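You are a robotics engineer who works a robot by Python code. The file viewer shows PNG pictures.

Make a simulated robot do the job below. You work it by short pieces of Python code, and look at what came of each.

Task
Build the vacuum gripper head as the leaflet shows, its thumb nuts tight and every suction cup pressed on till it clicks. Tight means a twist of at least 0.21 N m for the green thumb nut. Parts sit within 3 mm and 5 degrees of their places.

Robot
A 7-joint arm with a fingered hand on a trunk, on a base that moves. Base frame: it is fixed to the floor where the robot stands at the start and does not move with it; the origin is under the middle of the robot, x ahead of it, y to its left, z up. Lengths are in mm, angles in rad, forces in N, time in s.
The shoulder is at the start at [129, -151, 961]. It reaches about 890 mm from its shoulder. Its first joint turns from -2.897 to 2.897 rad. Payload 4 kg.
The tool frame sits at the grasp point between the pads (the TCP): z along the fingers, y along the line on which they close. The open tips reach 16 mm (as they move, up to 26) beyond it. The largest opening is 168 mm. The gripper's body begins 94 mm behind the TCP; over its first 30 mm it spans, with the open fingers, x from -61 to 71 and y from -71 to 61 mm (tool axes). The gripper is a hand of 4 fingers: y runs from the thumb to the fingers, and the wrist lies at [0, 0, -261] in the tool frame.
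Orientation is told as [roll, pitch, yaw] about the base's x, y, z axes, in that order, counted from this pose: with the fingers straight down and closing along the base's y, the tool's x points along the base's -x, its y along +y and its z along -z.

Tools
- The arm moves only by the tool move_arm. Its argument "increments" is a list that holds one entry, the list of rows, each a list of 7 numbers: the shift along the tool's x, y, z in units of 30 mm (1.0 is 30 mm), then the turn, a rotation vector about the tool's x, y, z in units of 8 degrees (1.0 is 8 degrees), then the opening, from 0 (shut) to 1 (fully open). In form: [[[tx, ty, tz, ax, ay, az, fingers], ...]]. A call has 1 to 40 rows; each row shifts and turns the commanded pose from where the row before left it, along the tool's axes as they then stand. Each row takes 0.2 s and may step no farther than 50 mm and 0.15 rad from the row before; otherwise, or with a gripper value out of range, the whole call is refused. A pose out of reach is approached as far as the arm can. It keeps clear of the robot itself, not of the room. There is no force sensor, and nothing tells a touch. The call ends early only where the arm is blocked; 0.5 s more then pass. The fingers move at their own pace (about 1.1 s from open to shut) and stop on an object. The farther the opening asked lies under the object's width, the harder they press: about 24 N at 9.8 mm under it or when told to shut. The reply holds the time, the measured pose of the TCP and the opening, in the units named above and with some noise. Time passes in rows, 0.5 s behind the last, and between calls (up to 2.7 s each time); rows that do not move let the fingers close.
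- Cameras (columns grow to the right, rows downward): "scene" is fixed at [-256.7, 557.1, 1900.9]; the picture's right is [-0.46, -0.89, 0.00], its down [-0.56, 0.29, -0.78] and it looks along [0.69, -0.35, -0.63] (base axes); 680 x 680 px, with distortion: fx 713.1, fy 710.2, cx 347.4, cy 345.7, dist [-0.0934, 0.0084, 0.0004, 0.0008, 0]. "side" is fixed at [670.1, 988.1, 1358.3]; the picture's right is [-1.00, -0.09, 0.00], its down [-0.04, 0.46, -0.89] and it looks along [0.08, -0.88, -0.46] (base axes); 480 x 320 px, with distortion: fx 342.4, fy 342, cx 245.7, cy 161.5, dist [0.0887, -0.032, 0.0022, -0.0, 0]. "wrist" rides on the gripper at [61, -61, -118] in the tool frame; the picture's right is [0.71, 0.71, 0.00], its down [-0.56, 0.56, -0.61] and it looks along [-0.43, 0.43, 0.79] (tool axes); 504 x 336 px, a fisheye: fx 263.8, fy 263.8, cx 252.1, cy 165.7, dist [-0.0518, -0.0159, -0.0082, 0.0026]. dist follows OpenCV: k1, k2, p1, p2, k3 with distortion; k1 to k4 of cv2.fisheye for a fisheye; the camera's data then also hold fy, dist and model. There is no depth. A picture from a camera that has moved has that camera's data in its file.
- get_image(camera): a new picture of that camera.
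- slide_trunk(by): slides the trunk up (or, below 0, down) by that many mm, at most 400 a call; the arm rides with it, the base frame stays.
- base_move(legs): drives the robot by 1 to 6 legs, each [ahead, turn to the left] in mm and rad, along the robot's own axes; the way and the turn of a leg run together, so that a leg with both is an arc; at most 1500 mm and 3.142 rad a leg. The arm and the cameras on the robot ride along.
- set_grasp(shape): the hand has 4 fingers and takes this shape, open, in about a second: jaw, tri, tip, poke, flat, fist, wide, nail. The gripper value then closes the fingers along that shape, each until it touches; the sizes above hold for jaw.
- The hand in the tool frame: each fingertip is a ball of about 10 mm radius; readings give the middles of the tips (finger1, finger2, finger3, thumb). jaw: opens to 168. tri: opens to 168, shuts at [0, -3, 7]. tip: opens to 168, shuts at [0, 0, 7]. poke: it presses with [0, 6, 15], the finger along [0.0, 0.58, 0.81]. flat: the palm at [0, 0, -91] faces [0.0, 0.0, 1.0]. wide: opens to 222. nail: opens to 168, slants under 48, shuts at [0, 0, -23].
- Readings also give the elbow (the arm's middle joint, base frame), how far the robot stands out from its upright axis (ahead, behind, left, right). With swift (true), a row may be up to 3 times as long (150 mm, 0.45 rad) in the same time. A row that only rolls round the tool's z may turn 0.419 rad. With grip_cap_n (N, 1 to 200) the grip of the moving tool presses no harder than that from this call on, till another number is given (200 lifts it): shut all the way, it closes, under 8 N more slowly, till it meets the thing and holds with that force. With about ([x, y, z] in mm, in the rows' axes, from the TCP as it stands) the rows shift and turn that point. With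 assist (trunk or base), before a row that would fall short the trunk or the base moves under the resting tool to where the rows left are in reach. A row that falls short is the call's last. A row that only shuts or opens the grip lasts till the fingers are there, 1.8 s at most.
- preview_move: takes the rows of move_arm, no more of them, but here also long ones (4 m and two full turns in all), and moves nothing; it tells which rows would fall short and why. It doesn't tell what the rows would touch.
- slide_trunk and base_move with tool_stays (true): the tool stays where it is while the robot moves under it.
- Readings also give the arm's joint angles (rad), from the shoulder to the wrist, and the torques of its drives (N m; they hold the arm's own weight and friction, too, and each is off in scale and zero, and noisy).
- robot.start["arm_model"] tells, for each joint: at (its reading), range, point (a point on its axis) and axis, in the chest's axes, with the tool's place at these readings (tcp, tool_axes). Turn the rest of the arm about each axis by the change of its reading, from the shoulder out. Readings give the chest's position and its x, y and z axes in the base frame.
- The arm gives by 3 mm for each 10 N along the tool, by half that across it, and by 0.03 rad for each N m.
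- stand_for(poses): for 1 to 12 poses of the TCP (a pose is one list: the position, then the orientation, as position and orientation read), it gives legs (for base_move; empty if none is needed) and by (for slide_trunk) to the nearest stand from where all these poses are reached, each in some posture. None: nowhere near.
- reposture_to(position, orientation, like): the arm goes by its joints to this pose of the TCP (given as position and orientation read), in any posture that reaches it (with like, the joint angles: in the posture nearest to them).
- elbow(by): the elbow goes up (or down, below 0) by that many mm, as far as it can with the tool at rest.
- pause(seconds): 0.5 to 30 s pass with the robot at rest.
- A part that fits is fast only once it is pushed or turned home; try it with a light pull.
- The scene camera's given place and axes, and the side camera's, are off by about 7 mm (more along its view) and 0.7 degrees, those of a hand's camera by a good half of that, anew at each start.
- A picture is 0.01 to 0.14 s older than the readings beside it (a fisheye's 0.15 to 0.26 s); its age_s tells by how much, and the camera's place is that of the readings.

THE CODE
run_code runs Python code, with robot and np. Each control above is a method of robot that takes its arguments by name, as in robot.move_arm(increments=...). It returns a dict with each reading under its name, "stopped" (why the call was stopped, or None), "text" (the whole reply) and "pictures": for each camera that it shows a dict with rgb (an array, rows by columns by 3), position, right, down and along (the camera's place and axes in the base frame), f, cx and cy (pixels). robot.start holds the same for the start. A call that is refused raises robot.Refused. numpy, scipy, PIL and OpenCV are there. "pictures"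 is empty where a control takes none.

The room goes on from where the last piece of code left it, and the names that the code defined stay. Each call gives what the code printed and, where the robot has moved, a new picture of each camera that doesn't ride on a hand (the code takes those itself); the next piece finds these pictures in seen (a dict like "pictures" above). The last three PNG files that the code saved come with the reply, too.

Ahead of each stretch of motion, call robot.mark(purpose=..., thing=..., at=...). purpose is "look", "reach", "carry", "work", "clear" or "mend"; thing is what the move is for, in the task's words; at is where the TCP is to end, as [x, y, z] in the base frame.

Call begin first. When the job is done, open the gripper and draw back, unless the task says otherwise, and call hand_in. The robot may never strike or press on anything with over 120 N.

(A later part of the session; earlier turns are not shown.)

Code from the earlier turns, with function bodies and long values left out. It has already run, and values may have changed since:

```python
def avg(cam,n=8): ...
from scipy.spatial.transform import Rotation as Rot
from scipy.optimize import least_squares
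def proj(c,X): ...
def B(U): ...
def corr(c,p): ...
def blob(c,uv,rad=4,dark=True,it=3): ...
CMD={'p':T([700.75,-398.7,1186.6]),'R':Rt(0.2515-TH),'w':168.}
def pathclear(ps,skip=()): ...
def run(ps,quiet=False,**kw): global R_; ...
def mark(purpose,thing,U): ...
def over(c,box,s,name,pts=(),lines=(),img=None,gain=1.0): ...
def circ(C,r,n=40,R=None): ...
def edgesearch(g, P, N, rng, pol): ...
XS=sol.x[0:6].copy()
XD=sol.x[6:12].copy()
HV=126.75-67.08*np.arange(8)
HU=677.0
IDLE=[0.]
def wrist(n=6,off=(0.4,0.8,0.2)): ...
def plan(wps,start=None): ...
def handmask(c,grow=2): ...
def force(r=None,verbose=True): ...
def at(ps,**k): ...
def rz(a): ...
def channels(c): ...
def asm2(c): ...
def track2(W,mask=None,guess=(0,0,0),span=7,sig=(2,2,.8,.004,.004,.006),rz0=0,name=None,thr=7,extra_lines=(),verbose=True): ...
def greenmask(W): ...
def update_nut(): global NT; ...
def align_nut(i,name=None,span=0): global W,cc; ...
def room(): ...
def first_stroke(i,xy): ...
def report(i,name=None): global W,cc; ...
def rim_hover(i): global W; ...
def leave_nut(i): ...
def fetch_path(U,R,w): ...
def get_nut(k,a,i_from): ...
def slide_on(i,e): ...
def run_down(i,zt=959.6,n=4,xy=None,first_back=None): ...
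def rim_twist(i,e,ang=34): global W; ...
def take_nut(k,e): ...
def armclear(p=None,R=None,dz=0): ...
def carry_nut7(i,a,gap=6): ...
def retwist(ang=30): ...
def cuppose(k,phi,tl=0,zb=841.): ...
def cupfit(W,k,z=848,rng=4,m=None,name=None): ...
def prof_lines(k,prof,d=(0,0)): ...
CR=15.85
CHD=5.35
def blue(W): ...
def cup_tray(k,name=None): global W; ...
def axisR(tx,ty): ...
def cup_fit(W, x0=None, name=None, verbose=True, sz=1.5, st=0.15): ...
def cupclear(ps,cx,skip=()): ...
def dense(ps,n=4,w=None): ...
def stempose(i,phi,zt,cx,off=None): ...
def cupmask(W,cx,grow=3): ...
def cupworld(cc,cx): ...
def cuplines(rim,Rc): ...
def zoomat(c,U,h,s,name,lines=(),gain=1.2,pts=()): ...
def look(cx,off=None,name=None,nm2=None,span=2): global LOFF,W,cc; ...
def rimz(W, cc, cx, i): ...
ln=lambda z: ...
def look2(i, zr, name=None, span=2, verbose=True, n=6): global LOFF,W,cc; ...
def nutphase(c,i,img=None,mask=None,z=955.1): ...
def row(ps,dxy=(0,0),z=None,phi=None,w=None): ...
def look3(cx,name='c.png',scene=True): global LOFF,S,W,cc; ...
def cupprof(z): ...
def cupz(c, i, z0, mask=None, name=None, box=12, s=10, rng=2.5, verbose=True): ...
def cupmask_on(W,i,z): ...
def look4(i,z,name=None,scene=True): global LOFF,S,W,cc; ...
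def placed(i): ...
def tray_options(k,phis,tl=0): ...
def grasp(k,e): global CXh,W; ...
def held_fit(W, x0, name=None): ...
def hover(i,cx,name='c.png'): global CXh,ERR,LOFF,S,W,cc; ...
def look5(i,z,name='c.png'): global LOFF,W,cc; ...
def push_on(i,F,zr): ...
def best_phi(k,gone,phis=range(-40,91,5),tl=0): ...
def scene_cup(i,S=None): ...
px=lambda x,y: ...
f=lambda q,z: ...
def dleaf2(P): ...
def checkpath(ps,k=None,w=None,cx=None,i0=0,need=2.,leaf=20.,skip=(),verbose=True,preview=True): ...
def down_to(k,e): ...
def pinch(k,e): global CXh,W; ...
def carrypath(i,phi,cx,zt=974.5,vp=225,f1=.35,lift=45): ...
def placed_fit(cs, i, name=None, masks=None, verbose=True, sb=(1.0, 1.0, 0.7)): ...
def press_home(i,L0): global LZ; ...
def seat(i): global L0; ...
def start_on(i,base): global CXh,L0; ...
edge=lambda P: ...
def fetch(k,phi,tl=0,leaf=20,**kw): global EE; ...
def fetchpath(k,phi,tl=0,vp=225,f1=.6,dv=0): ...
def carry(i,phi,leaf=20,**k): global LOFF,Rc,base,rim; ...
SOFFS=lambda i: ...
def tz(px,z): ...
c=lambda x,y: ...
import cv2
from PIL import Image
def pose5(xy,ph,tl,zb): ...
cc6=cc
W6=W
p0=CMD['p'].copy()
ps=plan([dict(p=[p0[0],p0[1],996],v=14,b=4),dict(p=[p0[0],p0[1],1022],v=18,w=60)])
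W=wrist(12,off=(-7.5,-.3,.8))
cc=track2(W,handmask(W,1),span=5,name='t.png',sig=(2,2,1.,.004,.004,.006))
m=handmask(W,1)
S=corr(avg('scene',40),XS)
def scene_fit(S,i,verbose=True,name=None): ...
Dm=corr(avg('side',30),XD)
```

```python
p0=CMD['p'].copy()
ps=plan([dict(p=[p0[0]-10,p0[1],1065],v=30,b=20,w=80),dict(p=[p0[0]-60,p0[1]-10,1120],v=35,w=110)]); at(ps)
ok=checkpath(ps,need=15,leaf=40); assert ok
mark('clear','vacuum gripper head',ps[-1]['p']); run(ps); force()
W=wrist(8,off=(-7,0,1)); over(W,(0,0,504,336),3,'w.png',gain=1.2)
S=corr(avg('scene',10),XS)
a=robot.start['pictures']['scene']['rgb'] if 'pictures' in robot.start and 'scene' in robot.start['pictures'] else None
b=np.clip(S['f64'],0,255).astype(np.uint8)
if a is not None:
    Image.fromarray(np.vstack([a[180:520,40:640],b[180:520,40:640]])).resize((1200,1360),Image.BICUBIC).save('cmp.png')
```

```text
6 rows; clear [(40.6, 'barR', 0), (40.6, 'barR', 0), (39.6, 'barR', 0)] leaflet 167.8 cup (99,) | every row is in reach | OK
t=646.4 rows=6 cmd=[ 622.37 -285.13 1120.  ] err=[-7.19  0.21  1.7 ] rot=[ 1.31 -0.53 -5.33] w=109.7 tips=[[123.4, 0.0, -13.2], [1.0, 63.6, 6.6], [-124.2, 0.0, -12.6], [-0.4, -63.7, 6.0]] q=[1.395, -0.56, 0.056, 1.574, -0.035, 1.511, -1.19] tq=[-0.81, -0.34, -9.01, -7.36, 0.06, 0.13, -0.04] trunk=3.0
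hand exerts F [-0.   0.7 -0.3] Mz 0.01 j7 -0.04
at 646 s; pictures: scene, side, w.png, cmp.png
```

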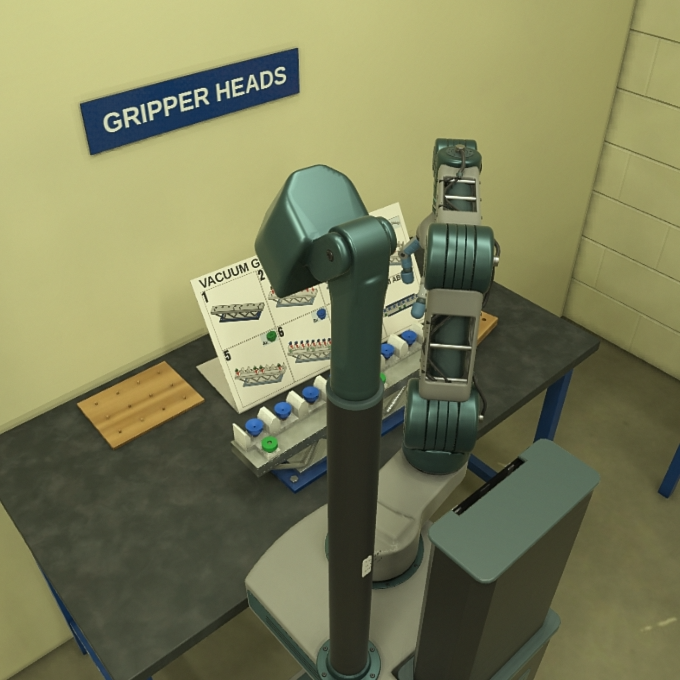

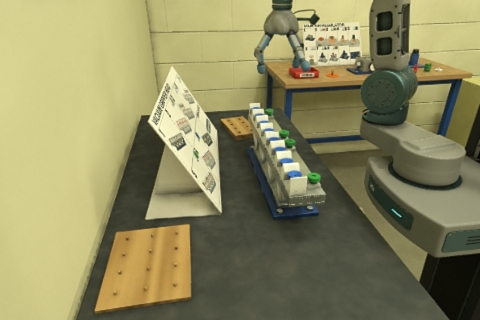

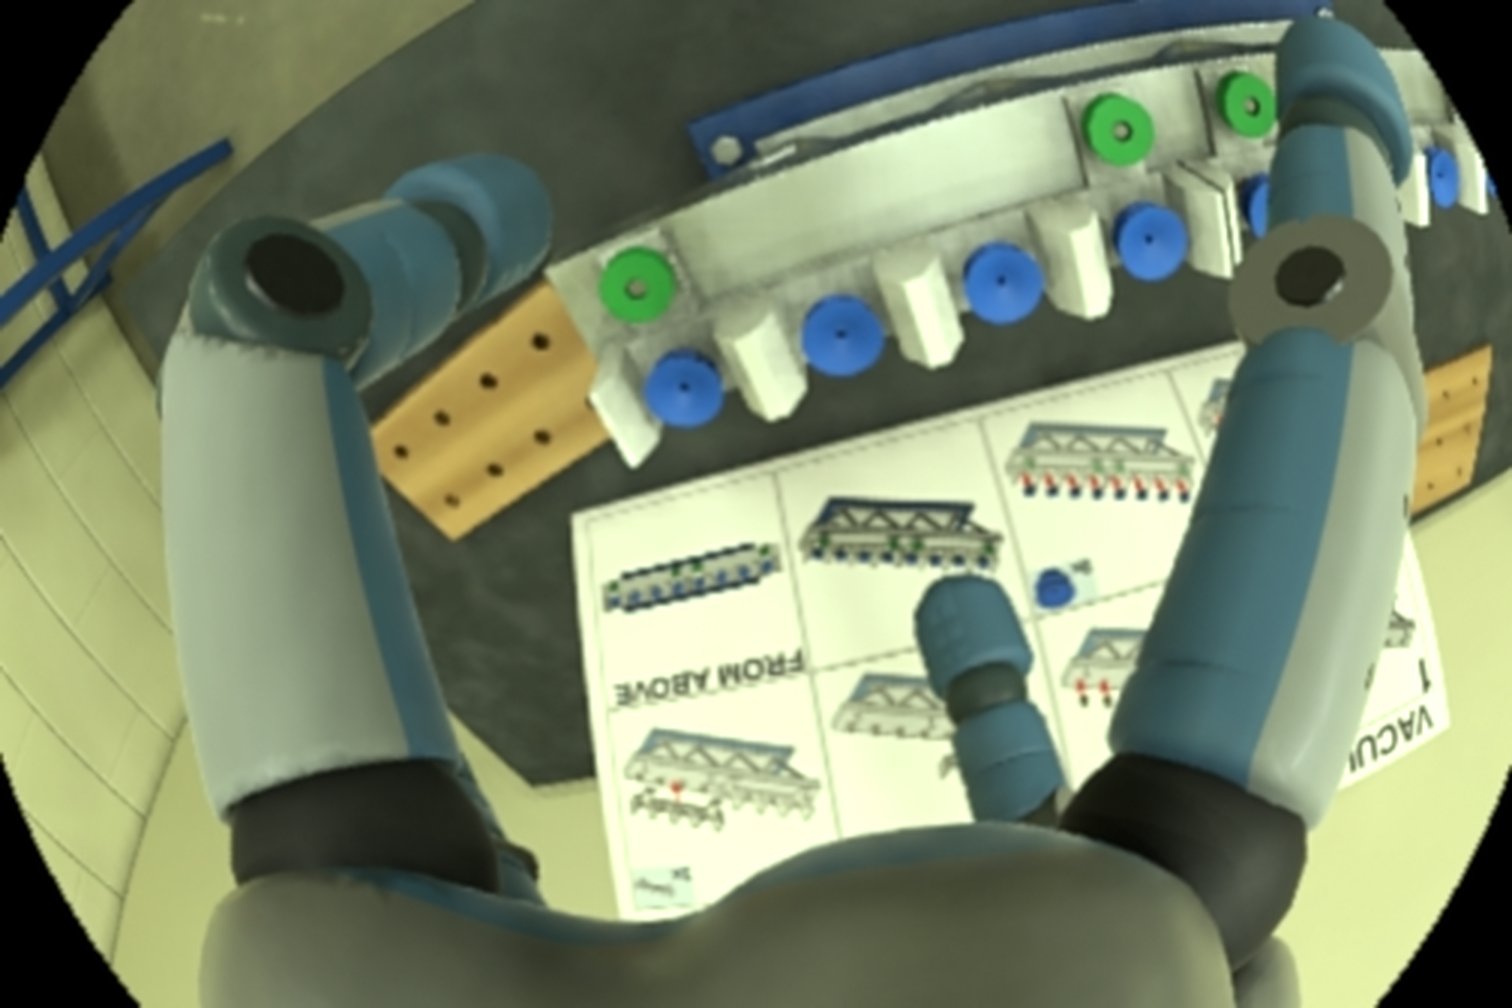

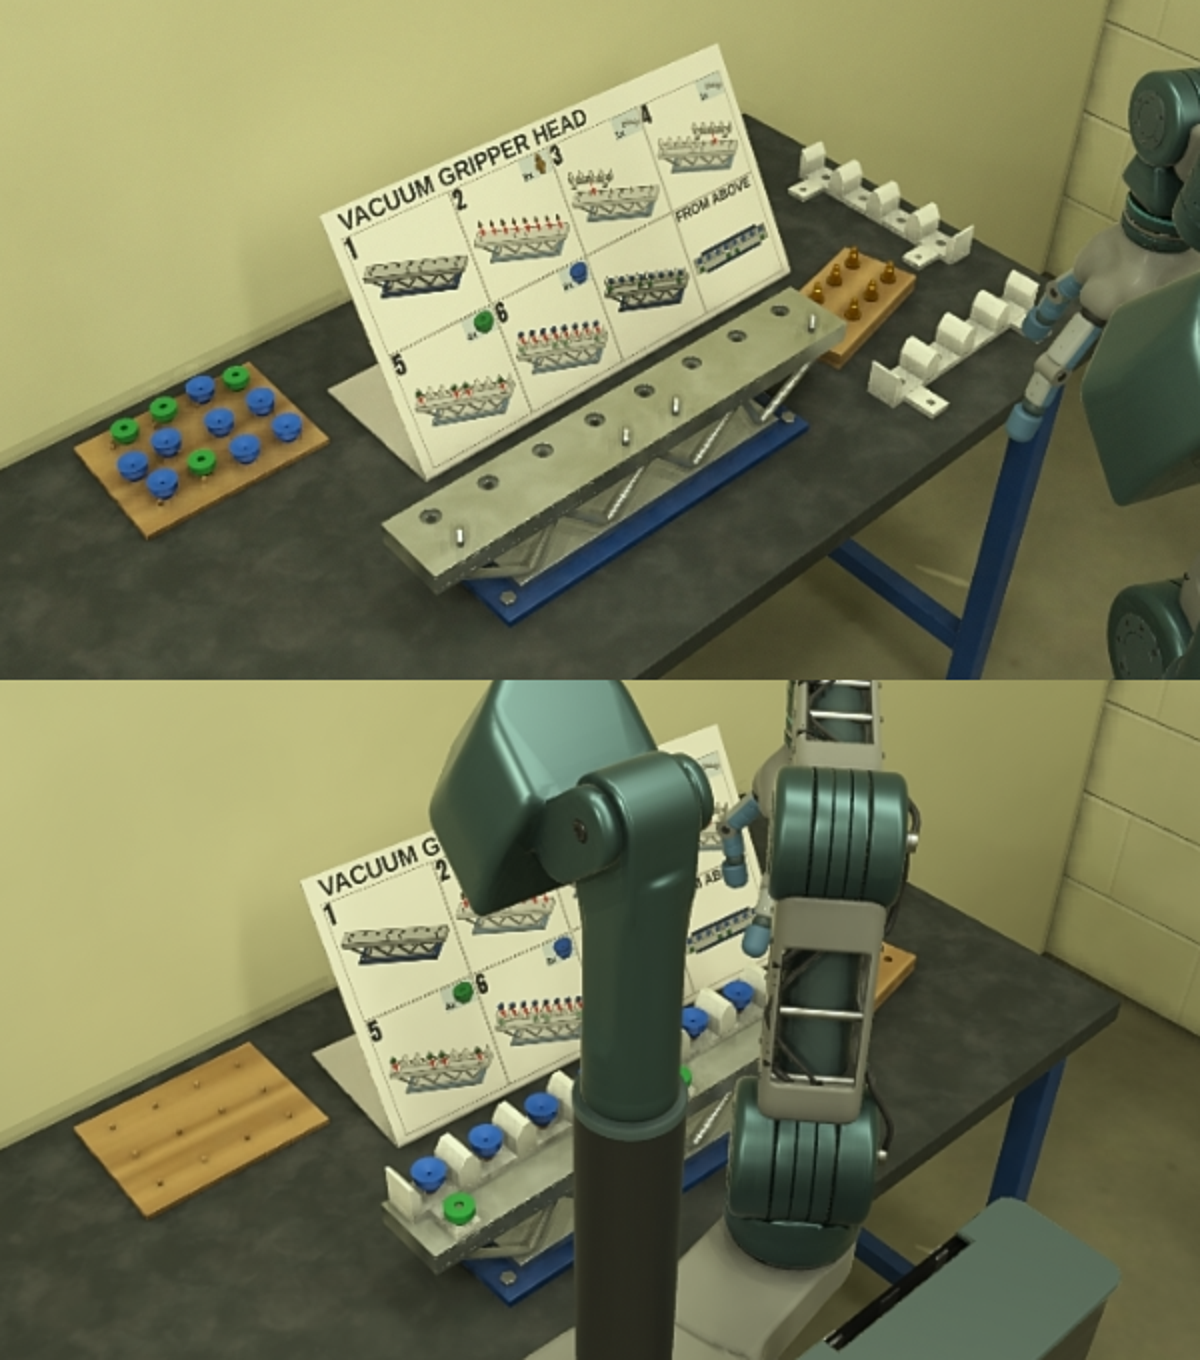

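Request:
hand_in()

```text
Handed in.
```

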